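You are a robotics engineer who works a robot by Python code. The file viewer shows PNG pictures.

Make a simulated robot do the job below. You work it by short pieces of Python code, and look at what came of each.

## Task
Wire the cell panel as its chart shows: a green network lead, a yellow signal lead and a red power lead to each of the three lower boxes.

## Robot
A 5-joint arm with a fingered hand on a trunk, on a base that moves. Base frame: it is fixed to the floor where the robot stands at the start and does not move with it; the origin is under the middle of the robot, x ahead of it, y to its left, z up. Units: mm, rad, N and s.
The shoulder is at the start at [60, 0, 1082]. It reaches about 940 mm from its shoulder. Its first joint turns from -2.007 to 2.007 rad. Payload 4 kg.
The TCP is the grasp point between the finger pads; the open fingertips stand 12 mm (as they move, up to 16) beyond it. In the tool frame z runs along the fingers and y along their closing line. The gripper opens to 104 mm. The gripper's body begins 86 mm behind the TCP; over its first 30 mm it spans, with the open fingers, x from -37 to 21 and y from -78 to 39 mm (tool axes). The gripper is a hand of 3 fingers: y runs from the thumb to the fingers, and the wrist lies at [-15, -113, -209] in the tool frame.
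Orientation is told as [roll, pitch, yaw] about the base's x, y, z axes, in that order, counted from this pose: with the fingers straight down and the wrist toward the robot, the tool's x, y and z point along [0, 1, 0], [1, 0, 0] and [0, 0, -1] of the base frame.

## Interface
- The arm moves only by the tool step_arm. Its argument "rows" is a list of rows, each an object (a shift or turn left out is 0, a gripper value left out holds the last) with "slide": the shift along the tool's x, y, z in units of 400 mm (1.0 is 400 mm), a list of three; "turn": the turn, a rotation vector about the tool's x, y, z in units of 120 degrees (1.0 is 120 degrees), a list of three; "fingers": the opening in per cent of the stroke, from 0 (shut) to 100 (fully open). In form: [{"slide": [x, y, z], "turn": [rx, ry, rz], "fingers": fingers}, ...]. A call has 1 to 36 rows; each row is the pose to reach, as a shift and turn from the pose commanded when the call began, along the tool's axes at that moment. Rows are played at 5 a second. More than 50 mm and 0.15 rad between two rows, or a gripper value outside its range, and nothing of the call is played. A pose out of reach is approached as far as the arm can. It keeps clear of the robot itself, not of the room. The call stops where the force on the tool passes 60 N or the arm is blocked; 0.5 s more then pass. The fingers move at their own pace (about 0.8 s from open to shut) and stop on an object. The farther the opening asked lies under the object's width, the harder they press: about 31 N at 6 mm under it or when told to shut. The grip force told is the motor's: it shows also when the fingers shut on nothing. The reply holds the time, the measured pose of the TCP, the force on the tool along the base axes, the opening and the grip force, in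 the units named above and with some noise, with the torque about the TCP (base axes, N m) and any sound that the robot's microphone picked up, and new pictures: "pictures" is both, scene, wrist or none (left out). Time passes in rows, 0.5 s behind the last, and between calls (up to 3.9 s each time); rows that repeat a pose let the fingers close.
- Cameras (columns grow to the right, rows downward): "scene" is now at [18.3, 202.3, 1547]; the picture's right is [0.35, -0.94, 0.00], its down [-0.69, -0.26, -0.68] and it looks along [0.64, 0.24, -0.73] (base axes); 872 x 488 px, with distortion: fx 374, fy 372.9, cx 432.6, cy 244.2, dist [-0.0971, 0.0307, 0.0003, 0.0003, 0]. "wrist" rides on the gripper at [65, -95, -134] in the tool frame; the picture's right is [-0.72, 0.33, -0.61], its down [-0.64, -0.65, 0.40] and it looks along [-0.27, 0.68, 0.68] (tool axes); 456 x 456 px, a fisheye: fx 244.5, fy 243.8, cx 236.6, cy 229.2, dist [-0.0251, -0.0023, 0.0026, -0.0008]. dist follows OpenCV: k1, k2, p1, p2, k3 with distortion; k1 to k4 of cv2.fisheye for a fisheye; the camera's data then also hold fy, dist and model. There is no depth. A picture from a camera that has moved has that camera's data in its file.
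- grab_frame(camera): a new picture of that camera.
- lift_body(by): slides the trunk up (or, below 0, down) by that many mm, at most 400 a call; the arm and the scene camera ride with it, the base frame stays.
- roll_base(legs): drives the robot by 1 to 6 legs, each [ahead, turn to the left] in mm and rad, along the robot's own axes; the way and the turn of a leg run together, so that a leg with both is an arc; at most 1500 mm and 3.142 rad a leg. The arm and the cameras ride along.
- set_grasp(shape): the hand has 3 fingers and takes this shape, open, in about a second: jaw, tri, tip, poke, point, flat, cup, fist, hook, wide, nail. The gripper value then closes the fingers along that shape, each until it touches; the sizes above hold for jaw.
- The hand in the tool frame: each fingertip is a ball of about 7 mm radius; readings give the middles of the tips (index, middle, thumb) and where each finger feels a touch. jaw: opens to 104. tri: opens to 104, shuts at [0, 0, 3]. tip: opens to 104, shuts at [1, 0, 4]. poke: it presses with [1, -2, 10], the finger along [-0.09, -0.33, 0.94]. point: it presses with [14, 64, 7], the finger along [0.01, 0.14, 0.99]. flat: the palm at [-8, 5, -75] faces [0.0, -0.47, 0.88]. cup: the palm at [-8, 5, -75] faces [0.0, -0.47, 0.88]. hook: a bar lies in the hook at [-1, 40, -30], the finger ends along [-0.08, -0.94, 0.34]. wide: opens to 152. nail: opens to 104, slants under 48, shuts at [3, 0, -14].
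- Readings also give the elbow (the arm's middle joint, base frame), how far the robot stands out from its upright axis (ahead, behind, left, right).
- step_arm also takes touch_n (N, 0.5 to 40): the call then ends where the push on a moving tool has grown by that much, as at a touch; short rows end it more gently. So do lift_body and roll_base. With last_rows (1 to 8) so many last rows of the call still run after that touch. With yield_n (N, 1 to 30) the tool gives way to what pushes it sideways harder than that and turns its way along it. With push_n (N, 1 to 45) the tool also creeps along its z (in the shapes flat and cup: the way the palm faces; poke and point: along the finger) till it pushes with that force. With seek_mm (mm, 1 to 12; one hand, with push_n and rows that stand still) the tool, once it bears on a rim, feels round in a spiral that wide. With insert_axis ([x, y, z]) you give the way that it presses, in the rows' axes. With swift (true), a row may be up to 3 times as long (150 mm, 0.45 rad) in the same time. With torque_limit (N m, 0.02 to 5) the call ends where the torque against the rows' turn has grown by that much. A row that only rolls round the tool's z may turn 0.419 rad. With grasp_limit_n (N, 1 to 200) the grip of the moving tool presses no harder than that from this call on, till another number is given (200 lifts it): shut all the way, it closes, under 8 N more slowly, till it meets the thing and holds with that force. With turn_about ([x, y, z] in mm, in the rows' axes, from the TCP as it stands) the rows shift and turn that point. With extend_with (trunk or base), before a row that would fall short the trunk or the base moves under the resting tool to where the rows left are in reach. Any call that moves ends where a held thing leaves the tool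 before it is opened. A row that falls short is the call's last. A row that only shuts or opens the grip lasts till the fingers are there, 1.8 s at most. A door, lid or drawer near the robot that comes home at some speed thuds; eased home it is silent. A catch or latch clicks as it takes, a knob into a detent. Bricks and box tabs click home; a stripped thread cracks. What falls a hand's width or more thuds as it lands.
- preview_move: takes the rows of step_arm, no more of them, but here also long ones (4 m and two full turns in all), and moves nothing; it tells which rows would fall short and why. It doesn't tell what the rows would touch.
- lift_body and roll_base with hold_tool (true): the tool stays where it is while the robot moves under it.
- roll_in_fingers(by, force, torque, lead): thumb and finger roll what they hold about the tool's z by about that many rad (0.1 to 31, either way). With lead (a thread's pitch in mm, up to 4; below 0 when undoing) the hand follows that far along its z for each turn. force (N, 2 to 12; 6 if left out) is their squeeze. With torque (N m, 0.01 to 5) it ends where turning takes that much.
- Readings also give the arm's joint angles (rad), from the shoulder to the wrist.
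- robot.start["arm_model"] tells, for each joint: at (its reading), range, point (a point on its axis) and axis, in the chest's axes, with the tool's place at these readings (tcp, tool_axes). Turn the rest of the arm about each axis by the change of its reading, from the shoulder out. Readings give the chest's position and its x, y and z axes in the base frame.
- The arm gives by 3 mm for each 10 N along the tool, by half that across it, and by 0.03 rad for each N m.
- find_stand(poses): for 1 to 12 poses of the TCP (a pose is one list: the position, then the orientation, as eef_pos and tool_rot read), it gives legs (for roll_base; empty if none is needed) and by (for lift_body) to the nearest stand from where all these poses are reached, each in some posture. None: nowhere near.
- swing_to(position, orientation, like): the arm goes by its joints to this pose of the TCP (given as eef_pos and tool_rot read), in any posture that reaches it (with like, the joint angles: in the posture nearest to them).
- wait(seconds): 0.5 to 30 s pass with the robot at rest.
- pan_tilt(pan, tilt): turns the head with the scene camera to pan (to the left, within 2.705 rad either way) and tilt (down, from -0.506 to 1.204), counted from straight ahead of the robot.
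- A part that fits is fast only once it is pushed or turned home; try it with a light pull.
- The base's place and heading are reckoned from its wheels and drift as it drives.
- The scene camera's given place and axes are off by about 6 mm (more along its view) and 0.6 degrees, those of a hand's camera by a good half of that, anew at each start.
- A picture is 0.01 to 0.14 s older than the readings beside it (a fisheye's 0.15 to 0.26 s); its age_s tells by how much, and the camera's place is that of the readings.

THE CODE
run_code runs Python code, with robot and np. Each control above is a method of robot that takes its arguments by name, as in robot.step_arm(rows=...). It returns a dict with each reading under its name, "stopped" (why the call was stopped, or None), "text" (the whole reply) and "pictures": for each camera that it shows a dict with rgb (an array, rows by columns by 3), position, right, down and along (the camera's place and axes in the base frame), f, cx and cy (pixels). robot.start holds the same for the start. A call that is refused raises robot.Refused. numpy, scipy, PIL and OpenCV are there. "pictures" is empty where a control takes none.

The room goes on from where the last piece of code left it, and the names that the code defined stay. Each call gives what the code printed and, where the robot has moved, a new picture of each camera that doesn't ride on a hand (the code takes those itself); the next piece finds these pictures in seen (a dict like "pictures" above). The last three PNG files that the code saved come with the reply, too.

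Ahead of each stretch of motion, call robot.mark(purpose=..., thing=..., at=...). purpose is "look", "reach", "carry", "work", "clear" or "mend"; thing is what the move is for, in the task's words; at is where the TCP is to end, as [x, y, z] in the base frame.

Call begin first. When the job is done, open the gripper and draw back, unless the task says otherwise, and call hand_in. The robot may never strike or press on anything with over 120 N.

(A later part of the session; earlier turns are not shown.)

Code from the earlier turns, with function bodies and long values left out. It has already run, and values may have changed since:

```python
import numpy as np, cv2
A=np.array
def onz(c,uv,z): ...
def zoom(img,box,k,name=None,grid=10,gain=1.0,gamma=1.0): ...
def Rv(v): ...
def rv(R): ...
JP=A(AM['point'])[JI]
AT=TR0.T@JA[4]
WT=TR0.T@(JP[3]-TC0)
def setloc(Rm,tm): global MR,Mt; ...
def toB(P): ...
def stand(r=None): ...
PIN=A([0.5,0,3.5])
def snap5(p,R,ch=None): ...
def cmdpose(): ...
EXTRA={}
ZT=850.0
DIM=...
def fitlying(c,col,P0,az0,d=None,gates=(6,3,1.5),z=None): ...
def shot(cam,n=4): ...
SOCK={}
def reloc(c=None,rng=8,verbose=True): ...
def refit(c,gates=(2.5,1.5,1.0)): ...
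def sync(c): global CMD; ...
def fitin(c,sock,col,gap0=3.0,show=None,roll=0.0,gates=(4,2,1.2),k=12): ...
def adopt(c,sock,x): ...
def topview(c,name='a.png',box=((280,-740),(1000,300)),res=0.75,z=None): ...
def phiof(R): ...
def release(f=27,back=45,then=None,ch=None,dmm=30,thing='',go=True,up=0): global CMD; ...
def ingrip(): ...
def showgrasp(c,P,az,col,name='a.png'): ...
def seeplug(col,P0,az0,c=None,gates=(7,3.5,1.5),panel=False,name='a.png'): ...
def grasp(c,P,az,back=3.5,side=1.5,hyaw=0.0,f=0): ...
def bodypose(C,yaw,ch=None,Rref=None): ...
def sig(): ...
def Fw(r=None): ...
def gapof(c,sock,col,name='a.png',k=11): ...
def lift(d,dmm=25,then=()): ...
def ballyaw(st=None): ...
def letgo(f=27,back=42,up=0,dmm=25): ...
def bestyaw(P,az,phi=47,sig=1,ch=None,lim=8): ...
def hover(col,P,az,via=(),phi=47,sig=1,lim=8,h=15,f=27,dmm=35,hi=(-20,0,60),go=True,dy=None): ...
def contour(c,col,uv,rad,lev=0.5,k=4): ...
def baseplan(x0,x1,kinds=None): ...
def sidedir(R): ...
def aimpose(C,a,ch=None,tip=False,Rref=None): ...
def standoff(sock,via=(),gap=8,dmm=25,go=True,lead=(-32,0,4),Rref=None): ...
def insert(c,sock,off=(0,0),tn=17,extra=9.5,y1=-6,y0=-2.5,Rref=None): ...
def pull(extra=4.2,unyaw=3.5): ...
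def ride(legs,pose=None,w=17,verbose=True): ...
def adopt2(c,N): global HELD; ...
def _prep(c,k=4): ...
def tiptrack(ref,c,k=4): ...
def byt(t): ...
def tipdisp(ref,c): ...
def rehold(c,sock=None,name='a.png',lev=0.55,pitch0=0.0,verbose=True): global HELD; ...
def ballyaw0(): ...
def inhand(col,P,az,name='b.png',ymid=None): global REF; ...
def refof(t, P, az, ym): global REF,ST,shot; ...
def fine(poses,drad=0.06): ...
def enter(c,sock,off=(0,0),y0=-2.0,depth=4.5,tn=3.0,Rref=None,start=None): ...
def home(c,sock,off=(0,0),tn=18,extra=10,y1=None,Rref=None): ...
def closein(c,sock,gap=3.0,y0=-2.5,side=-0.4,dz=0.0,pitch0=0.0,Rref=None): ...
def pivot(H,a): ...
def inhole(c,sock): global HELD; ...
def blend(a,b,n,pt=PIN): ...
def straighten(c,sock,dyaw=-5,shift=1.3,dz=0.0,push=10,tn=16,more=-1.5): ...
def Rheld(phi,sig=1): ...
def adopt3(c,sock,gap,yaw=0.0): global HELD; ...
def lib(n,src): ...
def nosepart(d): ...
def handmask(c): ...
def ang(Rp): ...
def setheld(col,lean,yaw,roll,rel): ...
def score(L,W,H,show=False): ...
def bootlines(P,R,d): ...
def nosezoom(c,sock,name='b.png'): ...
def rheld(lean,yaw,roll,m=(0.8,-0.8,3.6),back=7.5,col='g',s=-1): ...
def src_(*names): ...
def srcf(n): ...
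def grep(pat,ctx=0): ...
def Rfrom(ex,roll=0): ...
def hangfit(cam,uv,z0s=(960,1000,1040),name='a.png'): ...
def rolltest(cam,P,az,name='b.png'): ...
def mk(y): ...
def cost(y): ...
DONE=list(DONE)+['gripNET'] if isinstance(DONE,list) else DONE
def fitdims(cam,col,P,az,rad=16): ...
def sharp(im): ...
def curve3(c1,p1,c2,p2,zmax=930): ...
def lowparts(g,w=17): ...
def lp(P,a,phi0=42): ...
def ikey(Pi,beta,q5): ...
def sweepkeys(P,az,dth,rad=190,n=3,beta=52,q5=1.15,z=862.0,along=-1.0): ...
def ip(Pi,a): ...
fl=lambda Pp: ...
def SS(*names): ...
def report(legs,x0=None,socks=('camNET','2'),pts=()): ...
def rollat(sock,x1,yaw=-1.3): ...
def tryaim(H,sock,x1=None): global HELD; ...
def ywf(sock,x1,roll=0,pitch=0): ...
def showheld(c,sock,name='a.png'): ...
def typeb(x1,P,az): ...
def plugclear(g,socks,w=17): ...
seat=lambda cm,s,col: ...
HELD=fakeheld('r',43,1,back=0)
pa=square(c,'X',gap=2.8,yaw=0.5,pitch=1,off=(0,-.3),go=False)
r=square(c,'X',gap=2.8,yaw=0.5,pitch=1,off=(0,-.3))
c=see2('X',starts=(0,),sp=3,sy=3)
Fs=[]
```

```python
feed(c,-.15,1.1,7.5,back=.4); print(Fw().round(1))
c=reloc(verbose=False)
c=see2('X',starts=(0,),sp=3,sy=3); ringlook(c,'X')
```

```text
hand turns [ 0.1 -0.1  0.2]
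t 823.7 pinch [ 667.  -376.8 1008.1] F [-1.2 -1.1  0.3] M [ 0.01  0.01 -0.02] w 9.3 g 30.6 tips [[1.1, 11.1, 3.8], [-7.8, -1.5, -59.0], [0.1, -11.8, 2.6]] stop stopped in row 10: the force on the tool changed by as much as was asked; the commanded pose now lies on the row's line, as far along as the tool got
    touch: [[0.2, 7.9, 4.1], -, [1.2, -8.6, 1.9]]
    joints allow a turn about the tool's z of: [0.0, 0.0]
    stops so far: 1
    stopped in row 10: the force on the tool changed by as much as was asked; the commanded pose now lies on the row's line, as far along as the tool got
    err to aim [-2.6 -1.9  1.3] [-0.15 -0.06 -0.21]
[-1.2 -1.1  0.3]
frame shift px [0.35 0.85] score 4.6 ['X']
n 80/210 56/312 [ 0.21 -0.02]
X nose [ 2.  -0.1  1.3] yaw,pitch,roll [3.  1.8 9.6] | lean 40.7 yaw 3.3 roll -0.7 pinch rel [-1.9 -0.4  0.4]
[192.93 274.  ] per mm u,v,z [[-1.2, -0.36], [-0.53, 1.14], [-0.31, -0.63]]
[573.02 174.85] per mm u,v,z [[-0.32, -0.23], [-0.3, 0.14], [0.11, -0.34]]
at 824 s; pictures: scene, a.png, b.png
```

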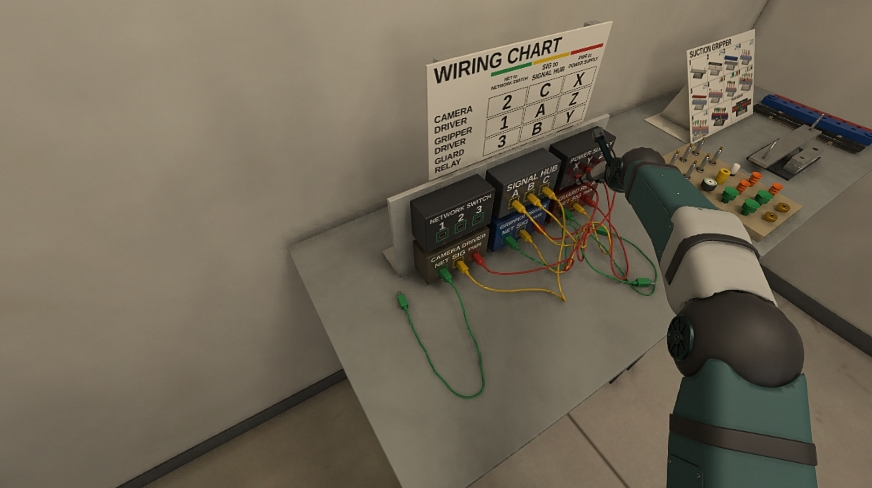

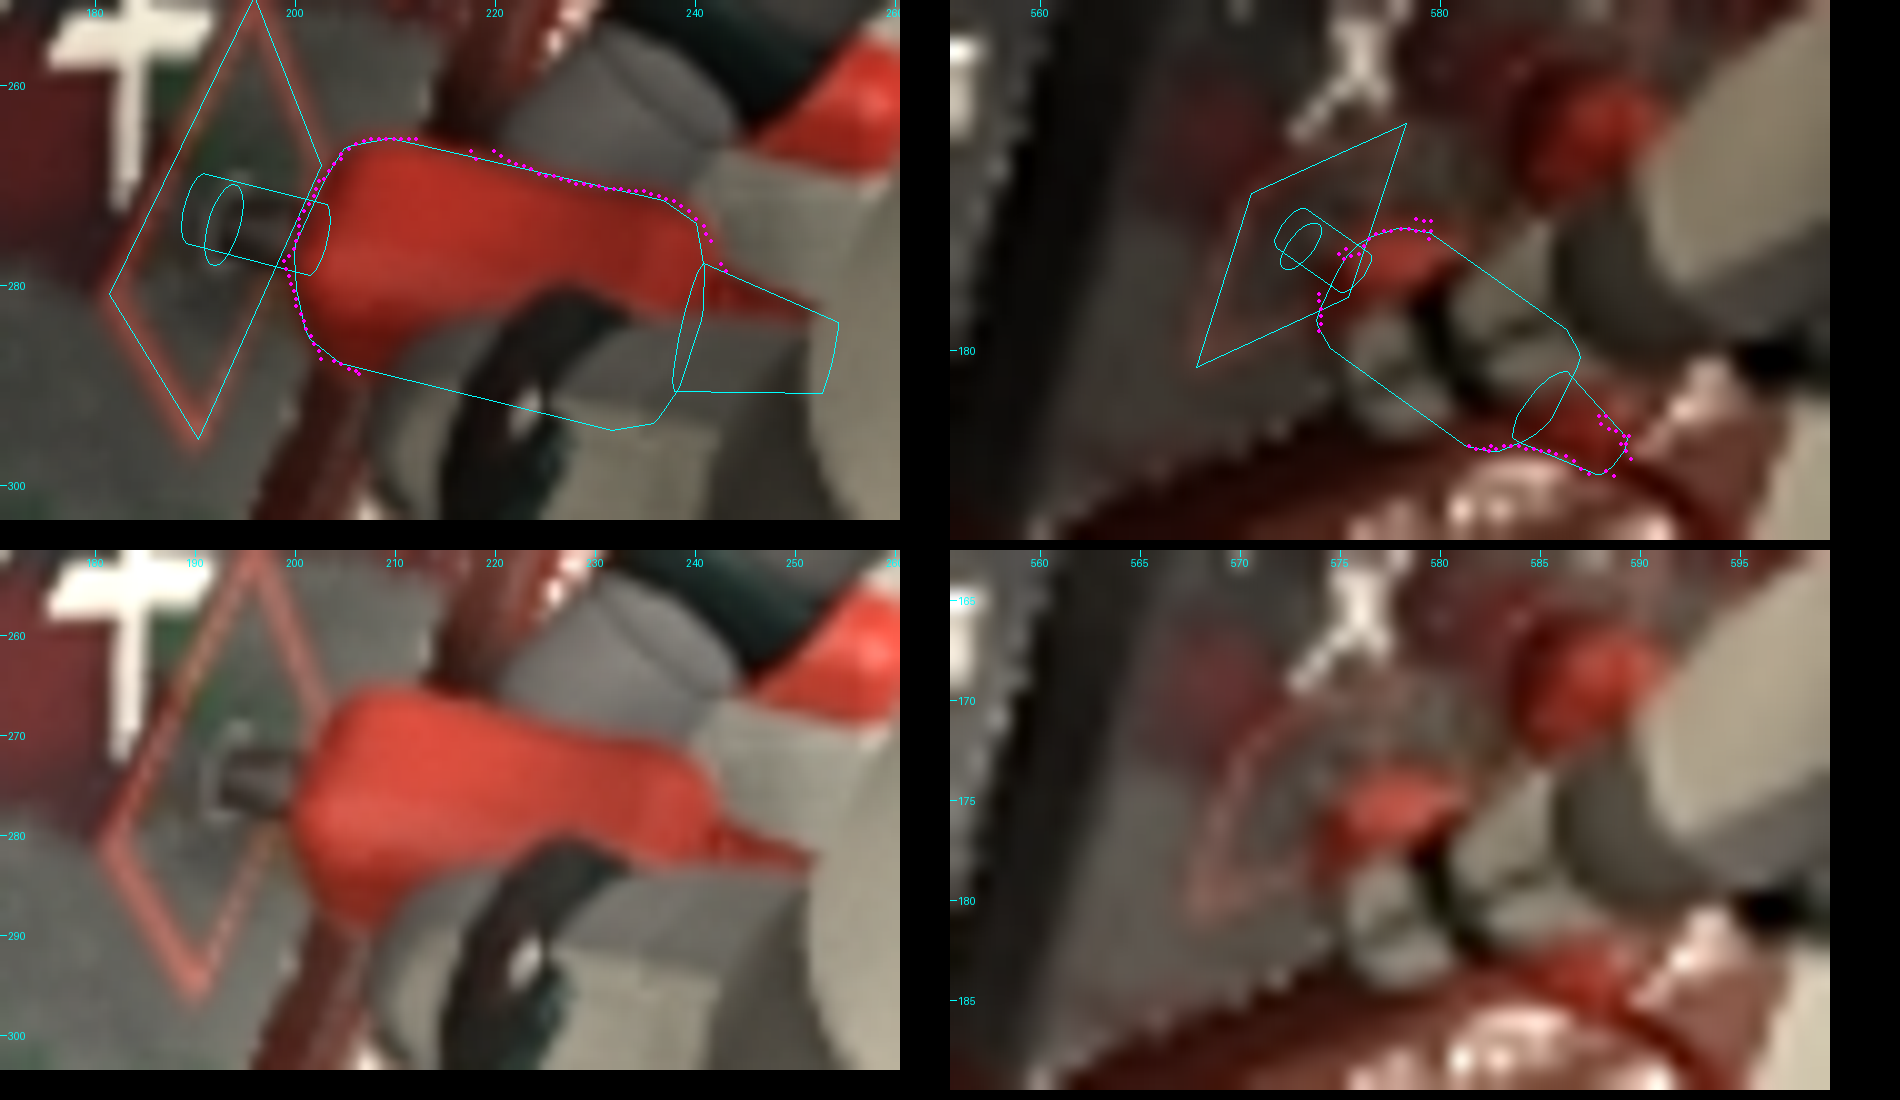

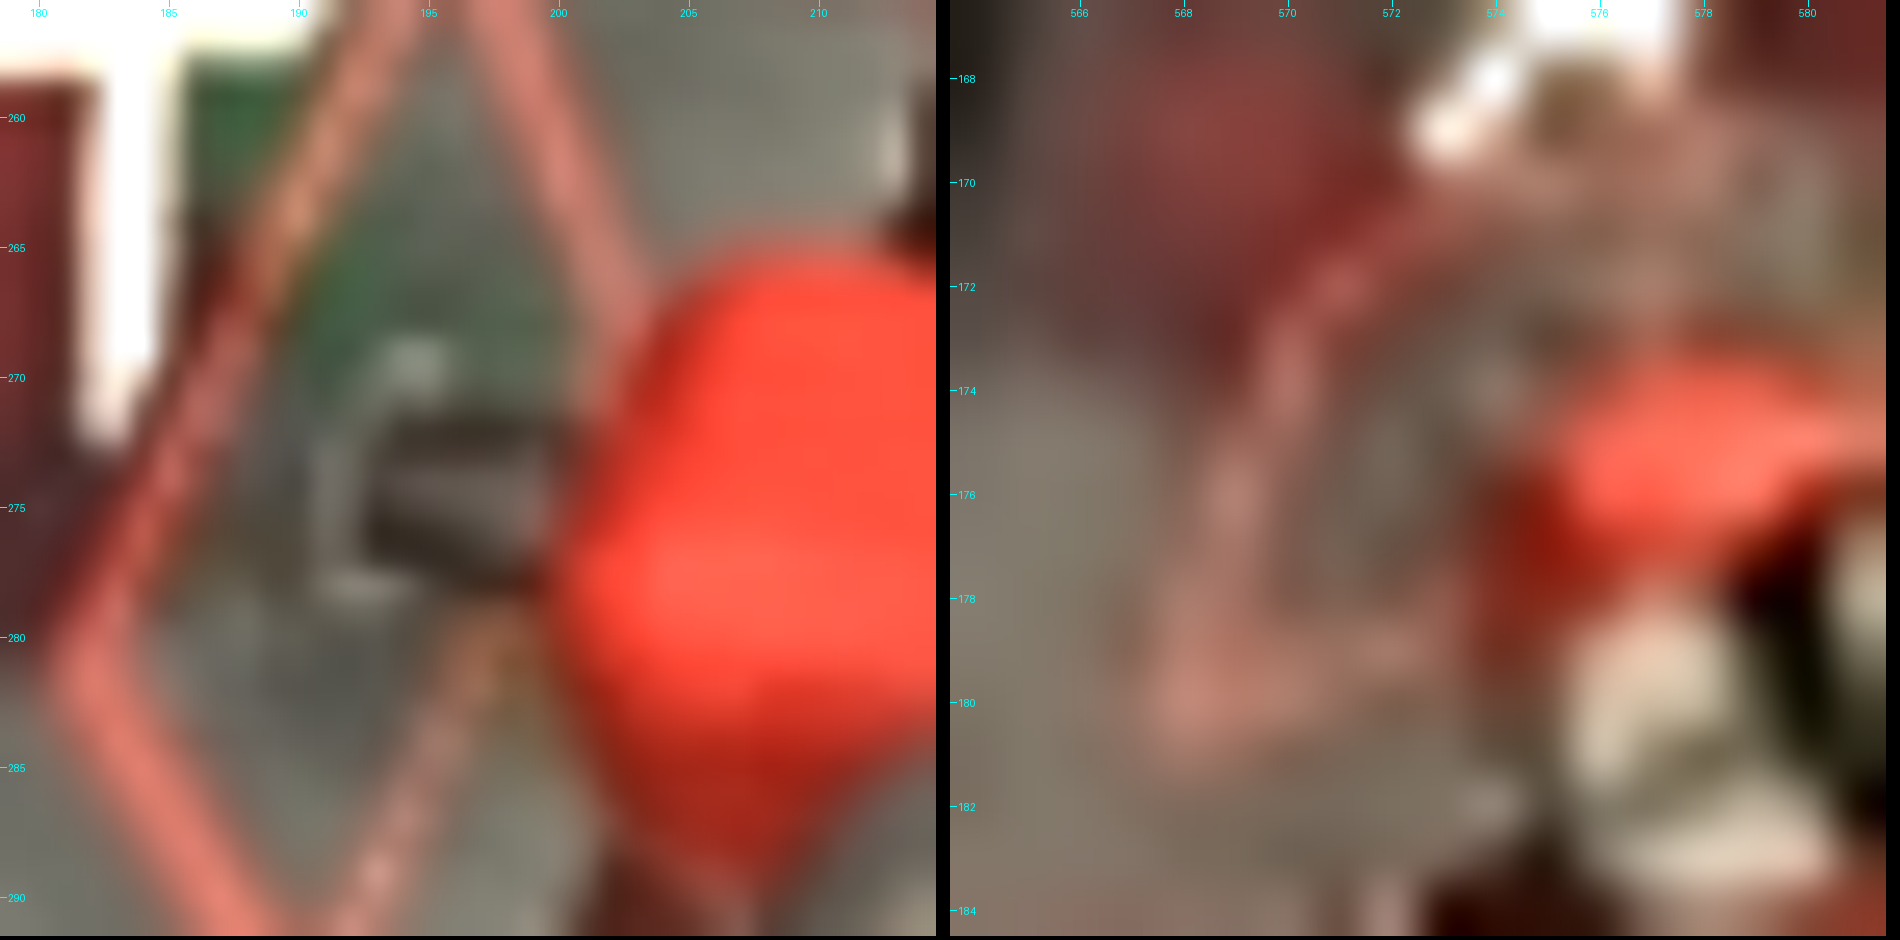

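```python
p,R=c['tool']; print('pinch rel socket',(p+R@PIN-SOCK['X']).round(1),'body',(p+R@HELD['P']-SOCK['X']).round(1),DIM['R'] if 'R' in DIM else DIM)
print(plugclear((p,R),['Y'],w=9)); print(heldinfo())
sync(c); p,R=cmdpose(); P=p+R@PIN
for a in (0,2,4):
    Rn=R@Rv(AT*np.radians(a)); Pn=P+[9,0,0]; _,Rn=snap5(Pn-Rn@PIN,Rn); print(a,plugclear((Pn-Rn@PIN,Rn),['Y'],w=9),np.degrees(rv(Rn@R.T)).round(1))
```

```text
pinch rel socket [-23.4  -1.8   0.8] body [-21.5  -1.3   0.6] {'y': {'L': 30, 'W': 16.3, 'H': 16.3, 'rc': 5.4, 're': 4.4, 'bl': 10, 'b0': 5.2, 'b1': 3.0, 'nl': 11.5, 'nr': 4.9}, 'r': {'L': 28, 'W': 14.8, 'H': 14.8, 'rc': 4.8, 're': 3.8, 'bl': 10, 'b0': 4.7, 'b1': 2.6, 'nl': 9.5, 'nr': 2.75}, 'g': {'L': 29.8, 'W': 15.7, 'H': 14.4, 'rc': 1.0, 're': 1.0, 'bl': 10.0, 'b0': 4.8, 'b1': 2.4, 'nl': 11.8, 'nr': 5, 'nw': 12, 'nh': 8}}
{'Y': (-0.5, 8)}
lean 40.7 yaw 3.3 roll -0.7 pinch rel [-1.9 -0.4  0.4]
0 {'Y': (-1.6, 8)} [ 0.2 -0.1  0.2]
2 {'Y': (-1.8, 8)} [ 1.2 -1.1 -1.1]
4 {'Y': (-1.9, 8)} [ 2.3 -2.1 -2.5]
at 824 s; pictures: none, as the robot has not moved
```

```python
ok,c=presshome(c,'X',dv=.6,dz=.1,turn=3.5,L=18)
```

```text
hand turns [ 2.2 -2.  -1.9]
t 826.5 pinch [ 675.4 -374.3 1006.9] F [-7.9 -1.8  0.9] M [-0.    0.03 -0.15] w 9.3 g 31.2 tips [[1.1, 11.1, 3.8], [-7.8, -1.5, -59.0], [-0.3, -12.1, 2.6]] stop stopped in row 11: the force on the tool changed by as much as was asked; the commanded pose now lies on the row's line, as far along as the tool got
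    touch: [[1.2, 7.5, 3.4], -, [-1.4, -7.5, 1.9]]
    joints allow a turn about the tool's z of: [0.0, 0.0]
    heard: snap
    stops so far: 1
    stopped in row 11: the force on the tool changed by as much as was asked; the commanded pose now lies on the row's line, as far along as the tool got
    err to aim [-9.7  0.2 -1.2] [ 0.21  0.01 -0.56]
snap
t 827.9 pinch [ 672.9 -374.2 1006.4] F [ 9.1 -1.4 -0.4] M [ 0.04 -0.03 -0.07] w 9.3 g 30.8 tips [[1.1, 11.1, 3.8], [-7.8, -1.5, -59.0], [1.3, -12.3, 2.4]] stop None
    touch: [[1.1, 7.6, 3.6], -, [1.1, -8.6, 2.0]]
    joints allow a turn about the tool's z of: [0.0, 0.0]
    stops so far: 1
    err to aim [ 5.3  0.5 -0.7] [-0.45 -0.28  0.17]
pull [ 9.1 -1.4 -0.4]
frame shift px [-0.15  0.35] score 4.6 ['X']
n 91/274 38/360 [0.37 0.09]
X nose [8.  0.6 1.8] yaw,pitch,roll [0.5 4.6 7.9] | lean 38.7 yaw 2.3 roll 1.7 pinch rel [-2.8 -0.4  0.1]
at 828 s; pictures: scene, a.png
```

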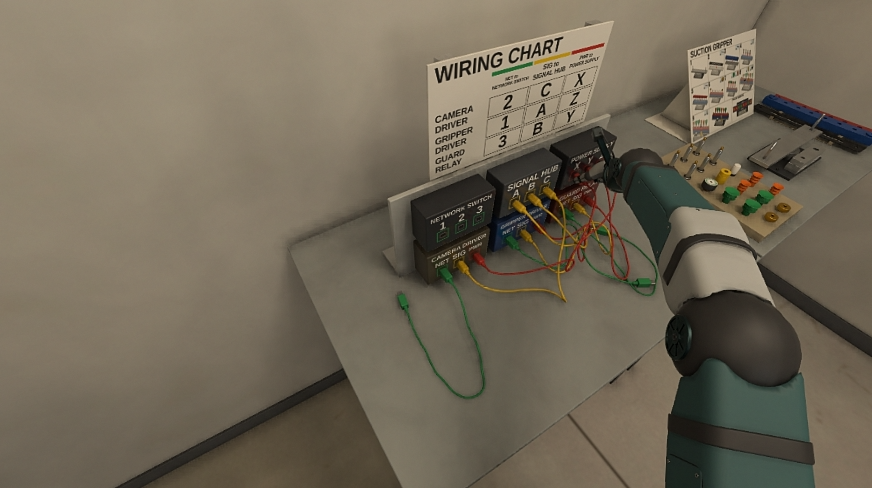

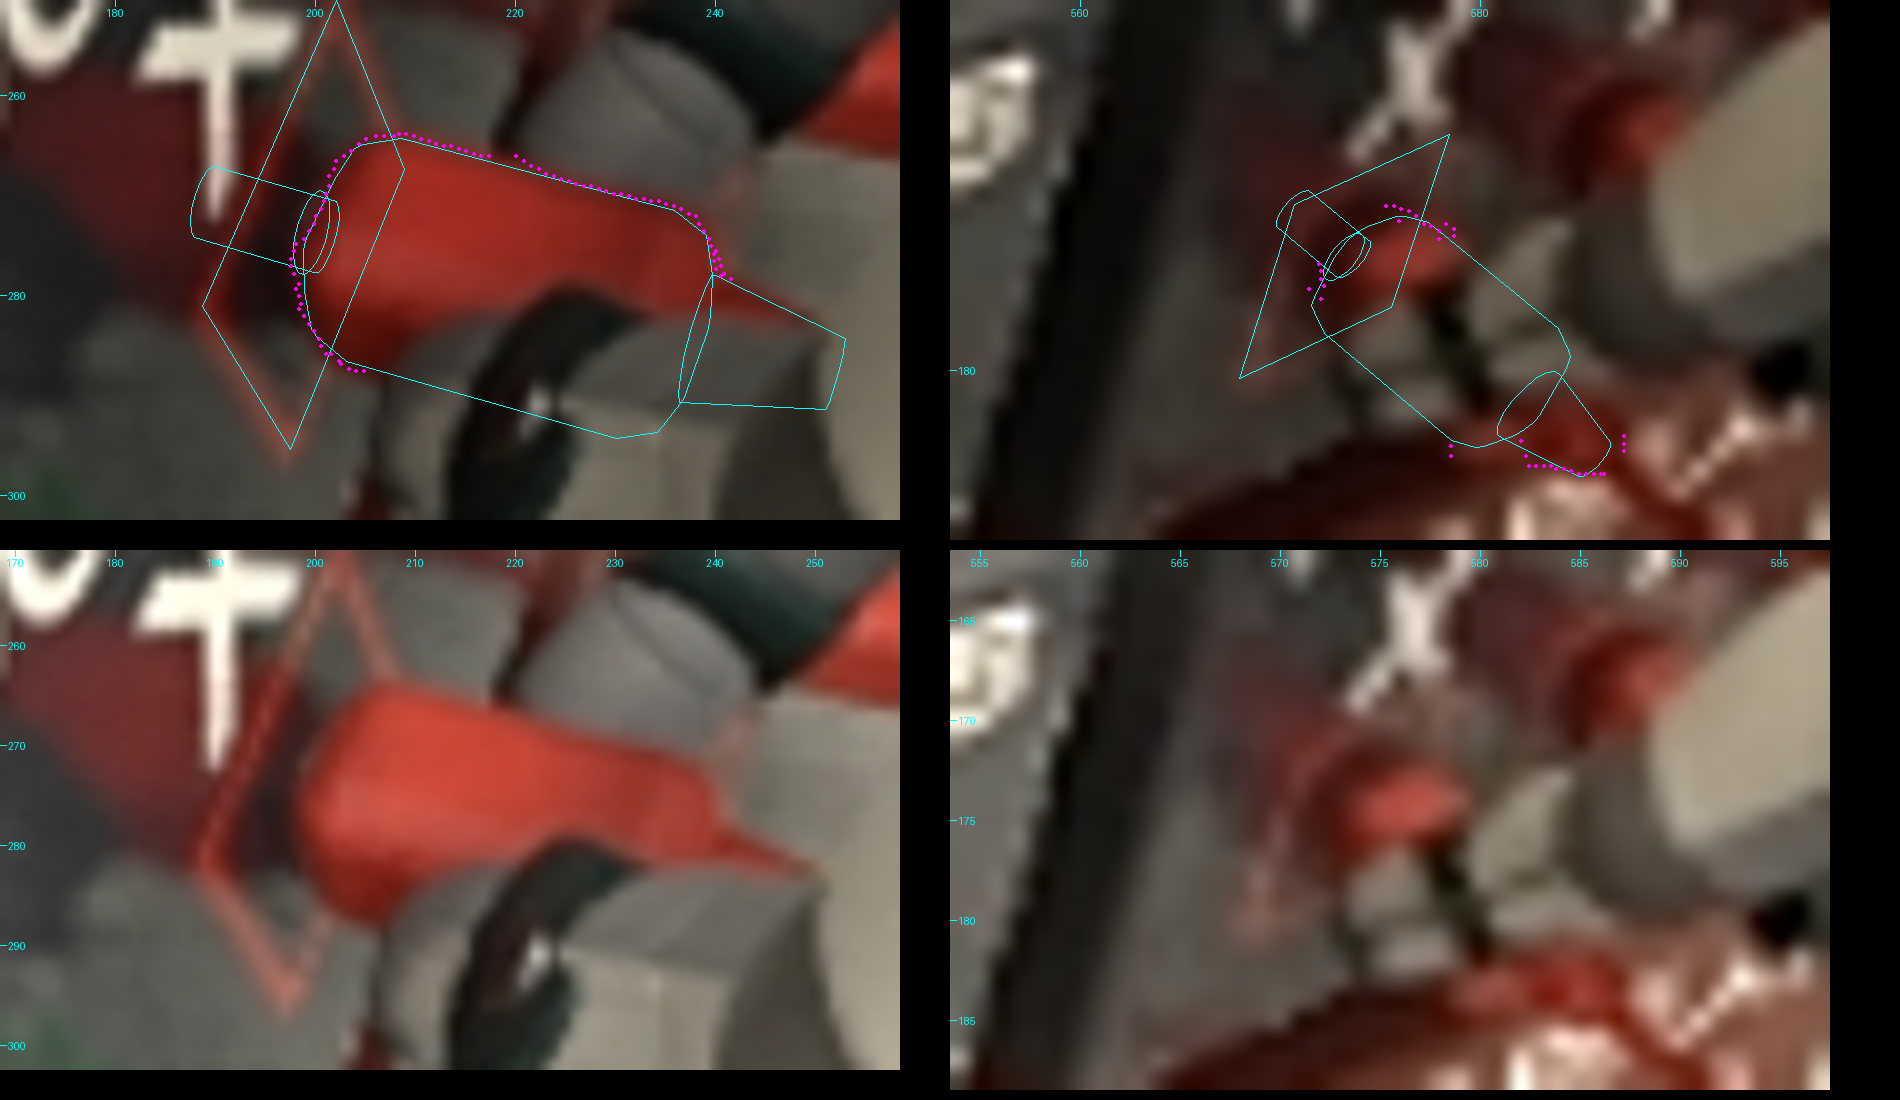

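```python
DONE.append('X')
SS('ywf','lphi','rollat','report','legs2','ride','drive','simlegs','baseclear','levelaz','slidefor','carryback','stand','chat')
```

```text
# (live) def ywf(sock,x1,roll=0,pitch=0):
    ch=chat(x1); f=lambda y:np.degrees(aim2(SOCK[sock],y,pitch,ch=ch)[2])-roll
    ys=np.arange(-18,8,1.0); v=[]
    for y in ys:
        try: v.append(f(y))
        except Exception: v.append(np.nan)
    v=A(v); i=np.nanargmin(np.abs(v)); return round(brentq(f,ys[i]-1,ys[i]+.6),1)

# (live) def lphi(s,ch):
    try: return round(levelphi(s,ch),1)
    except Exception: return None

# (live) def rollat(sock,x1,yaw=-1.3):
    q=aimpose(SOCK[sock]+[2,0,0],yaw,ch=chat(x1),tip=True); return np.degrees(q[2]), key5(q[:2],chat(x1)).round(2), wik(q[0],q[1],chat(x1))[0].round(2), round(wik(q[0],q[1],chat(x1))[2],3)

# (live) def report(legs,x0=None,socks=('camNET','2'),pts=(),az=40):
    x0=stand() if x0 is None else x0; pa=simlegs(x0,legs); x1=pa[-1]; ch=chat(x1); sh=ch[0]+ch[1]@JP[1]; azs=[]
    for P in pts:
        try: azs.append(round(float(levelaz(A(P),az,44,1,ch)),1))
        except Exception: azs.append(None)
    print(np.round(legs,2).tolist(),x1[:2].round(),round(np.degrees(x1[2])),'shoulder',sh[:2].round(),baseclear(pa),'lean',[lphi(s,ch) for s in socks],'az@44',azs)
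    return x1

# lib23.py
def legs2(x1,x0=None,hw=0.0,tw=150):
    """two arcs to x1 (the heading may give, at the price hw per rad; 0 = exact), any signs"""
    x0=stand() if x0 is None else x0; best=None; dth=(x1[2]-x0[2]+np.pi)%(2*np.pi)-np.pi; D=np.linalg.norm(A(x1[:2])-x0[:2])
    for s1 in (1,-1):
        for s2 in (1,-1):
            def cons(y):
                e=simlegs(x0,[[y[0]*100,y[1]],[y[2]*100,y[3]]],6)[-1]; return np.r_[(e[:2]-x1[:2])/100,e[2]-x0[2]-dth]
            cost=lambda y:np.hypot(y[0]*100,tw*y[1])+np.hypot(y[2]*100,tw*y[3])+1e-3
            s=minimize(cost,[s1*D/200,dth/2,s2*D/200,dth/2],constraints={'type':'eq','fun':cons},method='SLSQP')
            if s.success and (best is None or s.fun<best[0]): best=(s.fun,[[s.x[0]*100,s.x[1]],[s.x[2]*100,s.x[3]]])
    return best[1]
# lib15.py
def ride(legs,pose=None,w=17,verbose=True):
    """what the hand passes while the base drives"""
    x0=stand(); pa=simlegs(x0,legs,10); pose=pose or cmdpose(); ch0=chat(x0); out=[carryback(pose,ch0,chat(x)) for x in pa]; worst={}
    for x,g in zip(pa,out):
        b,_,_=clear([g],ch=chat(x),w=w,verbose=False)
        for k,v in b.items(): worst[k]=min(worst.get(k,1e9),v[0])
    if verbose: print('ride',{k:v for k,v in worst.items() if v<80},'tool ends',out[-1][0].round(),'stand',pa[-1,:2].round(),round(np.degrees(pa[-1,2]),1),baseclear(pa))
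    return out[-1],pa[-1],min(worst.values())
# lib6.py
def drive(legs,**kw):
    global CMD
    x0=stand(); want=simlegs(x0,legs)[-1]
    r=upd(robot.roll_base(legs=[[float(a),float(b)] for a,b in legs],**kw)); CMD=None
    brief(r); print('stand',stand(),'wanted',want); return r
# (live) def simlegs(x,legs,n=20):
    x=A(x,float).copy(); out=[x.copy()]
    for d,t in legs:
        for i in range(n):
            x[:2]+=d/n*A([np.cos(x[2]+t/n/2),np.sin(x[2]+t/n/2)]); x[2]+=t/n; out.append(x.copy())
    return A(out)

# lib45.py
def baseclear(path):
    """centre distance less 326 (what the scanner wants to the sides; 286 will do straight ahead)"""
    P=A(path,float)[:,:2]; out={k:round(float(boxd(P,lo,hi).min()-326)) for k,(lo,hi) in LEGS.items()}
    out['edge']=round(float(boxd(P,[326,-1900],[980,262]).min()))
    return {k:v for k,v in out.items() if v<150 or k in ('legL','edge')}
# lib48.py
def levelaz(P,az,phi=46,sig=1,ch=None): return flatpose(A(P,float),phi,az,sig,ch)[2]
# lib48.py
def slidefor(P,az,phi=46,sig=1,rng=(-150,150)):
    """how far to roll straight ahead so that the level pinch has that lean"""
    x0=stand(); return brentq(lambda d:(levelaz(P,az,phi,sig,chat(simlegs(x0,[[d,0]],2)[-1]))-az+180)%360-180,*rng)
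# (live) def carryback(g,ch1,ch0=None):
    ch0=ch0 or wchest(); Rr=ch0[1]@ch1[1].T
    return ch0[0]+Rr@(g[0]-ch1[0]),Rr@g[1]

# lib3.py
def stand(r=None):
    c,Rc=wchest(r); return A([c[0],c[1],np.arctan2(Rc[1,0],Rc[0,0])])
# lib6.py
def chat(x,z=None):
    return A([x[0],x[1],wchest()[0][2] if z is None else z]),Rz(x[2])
at 828 s; pictures: none, as the robot has not moved
```

```python
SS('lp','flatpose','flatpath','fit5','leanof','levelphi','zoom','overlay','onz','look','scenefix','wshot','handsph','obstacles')
cs=shot('scene',n=16); cf=scenefix(cs,'X'); CS_X=cf
zoom(cf,(380,170,680,410),6,'a.png',20,gain=1.5)
zoom(cf,(540,180,670,310),12,'b.png',10,gain=1.7)
print(stand(),key5().round(2))
```

```text
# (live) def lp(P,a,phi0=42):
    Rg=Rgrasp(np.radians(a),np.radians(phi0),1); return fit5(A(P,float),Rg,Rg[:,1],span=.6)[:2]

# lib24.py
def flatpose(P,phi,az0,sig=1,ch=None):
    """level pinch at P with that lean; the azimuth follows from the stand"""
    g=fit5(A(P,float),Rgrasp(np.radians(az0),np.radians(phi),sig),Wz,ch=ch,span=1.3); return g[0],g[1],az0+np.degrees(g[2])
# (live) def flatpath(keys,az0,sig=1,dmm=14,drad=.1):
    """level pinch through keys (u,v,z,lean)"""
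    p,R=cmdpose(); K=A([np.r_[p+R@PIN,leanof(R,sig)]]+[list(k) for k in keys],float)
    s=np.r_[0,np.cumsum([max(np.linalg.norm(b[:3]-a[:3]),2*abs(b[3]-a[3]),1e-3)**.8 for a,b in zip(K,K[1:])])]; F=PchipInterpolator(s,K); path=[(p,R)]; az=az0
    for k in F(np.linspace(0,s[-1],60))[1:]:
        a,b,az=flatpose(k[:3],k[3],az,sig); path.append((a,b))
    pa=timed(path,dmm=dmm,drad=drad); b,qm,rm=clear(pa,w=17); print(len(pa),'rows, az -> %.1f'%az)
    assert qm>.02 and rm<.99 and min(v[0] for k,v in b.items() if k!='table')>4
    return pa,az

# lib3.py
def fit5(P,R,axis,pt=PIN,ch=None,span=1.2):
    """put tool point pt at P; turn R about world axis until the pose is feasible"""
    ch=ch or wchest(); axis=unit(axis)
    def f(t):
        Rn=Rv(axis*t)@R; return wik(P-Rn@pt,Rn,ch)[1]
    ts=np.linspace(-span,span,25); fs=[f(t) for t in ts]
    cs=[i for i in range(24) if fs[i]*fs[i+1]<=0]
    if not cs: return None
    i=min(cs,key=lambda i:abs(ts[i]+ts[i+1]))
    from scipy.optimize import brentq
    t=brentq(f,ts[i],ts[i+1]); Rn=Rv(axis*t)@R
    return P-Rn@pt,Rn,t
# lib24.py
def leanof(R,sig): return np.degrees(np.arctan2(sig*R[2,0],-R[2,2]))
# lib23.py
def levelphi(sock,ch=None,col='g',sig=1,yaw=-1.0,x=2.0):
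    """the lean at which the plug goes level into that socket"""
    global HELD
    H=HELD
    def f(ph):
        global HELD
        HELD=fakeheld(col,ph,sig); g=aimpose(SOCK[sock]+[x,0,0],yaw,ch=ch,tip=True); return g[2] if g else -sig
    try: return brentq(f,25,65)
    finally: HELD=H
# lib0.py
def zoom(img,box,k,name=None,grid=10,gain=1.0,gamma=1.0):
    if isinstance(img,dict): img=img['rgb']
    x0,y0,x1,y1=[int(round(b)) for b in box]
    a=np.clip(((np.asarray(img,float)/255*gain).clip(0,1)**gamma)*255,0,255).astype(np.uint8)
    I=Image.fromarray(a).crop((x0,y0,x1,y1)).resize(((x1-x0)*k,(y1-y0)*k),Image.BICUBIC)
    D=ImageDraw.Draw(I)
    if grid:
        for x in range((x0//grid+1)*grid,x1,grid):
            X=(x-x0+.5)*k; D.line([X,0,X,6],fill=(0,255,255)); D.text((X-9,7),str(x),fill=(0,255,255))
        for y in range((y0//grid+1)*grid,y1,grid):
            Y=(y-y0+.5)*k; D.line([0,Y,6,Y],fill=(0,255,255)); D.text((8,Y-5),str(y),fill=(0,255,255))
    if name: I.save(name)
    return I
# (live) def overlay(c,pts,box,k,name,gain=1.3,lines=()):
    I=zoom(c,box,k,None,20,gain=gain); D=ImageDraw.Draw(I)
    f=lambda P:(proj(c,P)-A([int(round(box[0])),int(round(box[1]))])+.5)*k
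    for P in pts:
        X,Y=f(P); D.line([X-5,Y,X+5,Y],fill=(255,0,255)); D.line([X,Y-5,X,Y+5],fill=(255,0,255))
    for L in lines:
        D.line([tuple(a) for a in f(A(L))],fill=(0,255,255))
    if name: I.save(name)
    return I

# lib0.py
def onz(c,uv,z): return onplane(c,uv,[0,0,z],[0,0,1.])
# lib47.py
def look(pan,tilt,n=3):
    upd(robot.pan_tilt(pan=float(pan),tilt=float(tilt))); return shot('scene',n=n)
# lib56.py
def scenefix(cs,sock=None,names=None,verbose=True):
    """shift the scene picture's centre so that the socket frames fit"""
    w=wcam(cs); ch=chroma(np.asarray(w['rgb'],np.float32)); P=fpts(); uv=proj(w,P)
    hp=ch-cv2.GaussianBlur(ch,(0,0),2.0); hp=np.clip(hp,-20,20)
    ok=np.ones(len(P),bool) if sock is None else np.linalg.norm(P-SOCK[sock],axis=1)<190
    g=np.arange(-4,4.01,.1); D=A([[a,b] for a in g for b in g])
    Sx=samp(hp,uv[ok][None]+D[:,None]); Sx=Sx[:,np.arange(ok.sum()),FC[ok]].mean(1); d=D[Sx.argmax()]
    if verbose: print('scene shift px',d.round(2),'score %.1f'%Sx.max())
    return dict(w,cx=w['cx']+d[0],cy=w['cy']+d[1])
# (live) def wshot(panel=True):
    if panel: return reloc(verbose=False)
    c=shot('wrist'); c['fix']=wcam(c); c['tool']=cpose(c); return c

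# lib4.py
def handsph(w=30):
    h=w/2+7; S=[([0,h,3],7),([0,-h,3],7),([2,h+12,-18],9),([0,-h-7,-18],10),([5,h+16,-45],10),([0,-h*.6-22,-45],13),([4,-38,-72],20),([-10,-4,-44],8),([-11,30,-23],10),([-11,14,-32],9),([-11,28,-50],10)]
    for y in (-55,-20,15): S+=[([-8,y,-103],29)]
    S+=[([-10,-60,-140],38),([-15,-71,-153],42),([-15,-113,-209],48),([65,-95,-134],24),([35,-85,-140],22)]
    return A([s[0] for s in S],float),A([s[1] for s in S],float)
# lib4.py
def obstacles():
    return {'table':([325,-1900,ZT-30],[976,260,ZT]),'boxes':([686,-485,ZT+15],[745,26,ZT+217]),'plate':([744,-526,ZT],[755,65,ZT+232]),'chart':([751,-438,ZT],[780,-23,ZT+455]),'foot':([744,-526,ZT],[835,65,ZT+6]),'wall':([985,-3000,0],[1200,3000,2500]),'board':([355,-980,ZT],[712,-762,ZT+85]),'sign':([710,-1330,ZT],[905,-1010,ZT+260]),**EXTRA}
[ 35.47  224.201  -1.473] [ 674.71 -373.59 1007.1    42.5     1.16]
at 828 s; pictures: a.png, b.png
```

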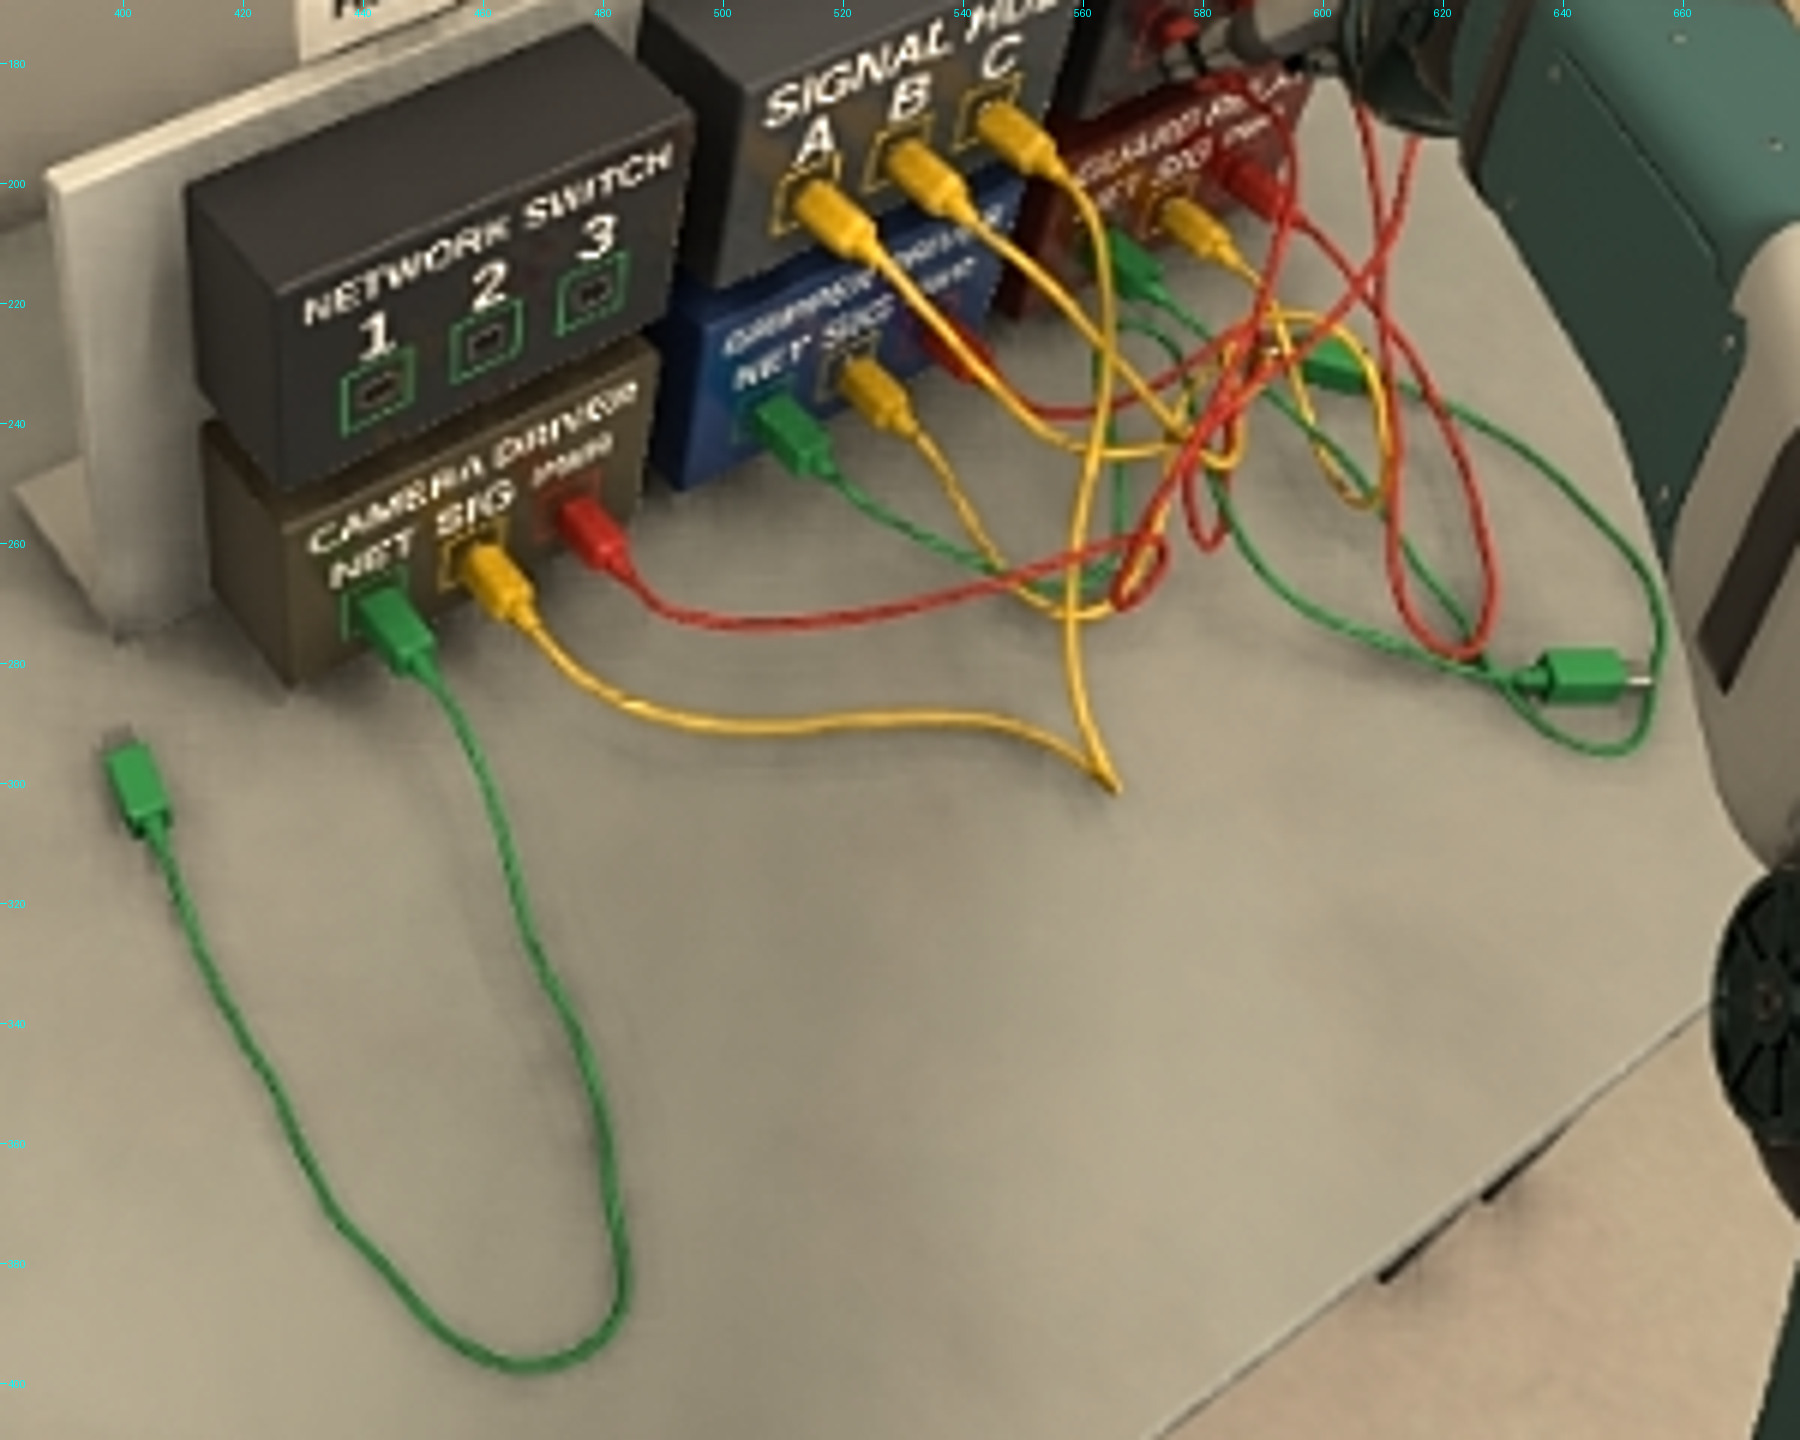

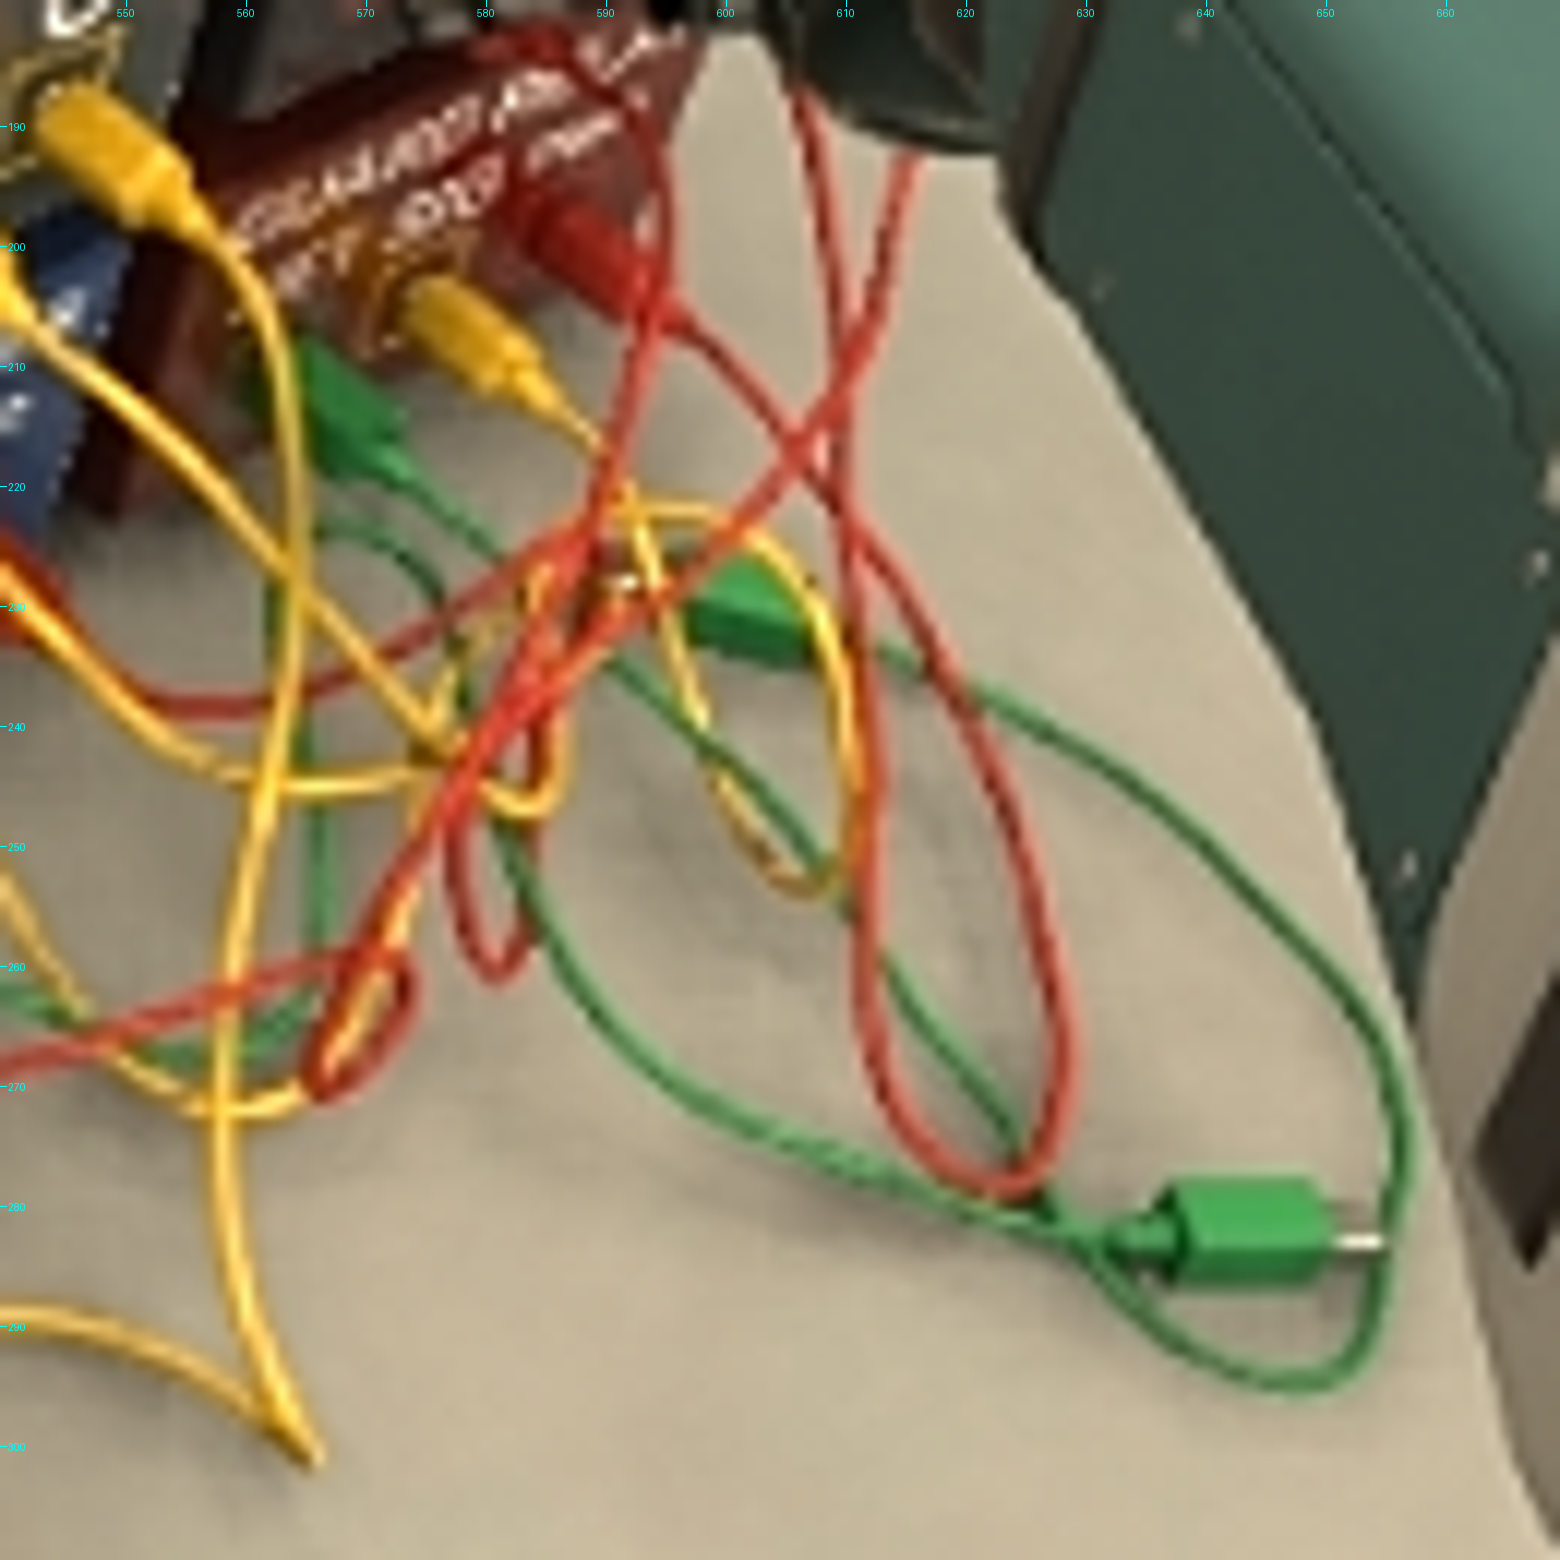

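```python
for nm,uv,az in (('G1b',(643,282),-118),('G2b',(603,230),39),('G3b',(402,299),-12)):
    P=onz(cf,uv,ZT+8); P,a,K,e=fitlying(cf,'g',P,np.radians(az),gates=(3,2,1)); print(nm,P.round(1),round(np.degrees(a),1),len(K),round(e,2))
print([(j['range']) for j in robot.start['arm_model']['joints']] if 'joints' in robot.start['arm_model'] else robot.start['arm_model'])
print(AT,PIN,WT,JP)
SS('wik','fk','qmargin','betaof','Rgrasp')
print(LEGS,EXTRA)
```

```text
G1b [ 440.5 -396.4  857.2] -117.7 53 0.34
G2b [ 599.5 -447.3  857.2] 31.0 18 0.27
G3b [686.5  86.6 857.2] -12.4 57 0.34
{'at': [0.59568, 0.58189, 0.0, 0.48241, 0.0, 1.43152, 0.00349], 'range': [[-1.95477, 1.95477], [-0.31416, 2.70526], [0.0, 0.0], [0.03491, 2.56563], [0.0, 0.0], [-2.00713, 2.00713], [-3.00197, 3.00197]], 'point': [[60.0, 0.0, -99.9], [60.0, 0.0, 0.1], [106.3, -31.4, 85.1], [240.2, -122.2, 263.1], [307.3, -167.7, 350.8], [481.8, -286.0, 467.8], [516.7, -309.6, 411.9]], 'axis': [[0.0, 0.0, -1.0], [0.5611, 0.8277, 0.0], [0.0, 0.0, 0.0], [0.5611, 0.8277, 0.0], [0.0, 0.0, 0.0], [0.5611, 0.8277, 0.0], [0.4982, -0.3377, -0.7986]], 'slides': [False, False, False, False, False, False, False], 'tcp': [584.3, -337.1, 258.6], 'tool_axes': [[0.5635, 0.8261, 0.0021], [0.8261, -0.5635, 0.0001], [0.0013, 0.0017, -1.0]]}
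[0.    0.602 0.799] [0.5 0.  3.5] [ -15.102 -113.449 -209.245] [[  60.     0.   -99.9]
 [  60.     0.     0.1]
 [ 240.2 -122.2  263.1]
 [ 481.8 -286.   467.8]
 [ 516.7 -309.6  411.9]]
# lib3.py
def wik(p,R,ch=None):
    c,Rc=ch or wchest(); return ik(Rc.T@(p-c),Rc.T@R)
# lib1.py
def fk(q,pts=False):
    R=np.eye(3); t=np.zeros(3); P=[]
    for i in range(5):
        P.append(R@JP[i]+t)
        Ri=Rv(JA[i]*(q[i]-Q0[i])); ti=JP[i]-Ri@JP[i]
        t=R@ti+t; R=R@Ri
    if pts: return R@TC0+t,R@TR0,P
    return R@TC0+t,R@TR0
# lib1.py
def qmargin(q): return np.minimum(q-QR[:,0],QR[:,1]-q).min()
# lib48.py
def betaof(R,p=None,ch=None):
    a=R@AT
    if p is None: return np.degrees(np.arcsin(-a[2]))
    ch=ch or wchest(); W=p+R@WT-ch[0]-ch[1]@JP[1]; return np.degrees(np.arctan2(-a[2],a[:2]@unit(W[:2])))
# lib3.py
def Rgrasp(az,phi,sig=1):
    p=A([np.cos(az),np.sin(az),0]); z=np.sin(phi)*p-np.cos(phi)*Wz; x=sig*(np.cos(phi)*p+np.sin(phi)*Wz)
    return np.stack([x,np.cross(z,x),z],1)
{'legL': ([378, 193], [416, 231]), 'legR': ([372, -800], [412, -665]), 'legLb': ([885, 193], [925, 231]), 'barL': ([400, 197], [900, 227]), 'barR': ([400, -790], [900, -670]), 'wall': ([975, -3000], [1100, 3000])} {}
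at 828 s; pictures: none, as the robot has not moved
```

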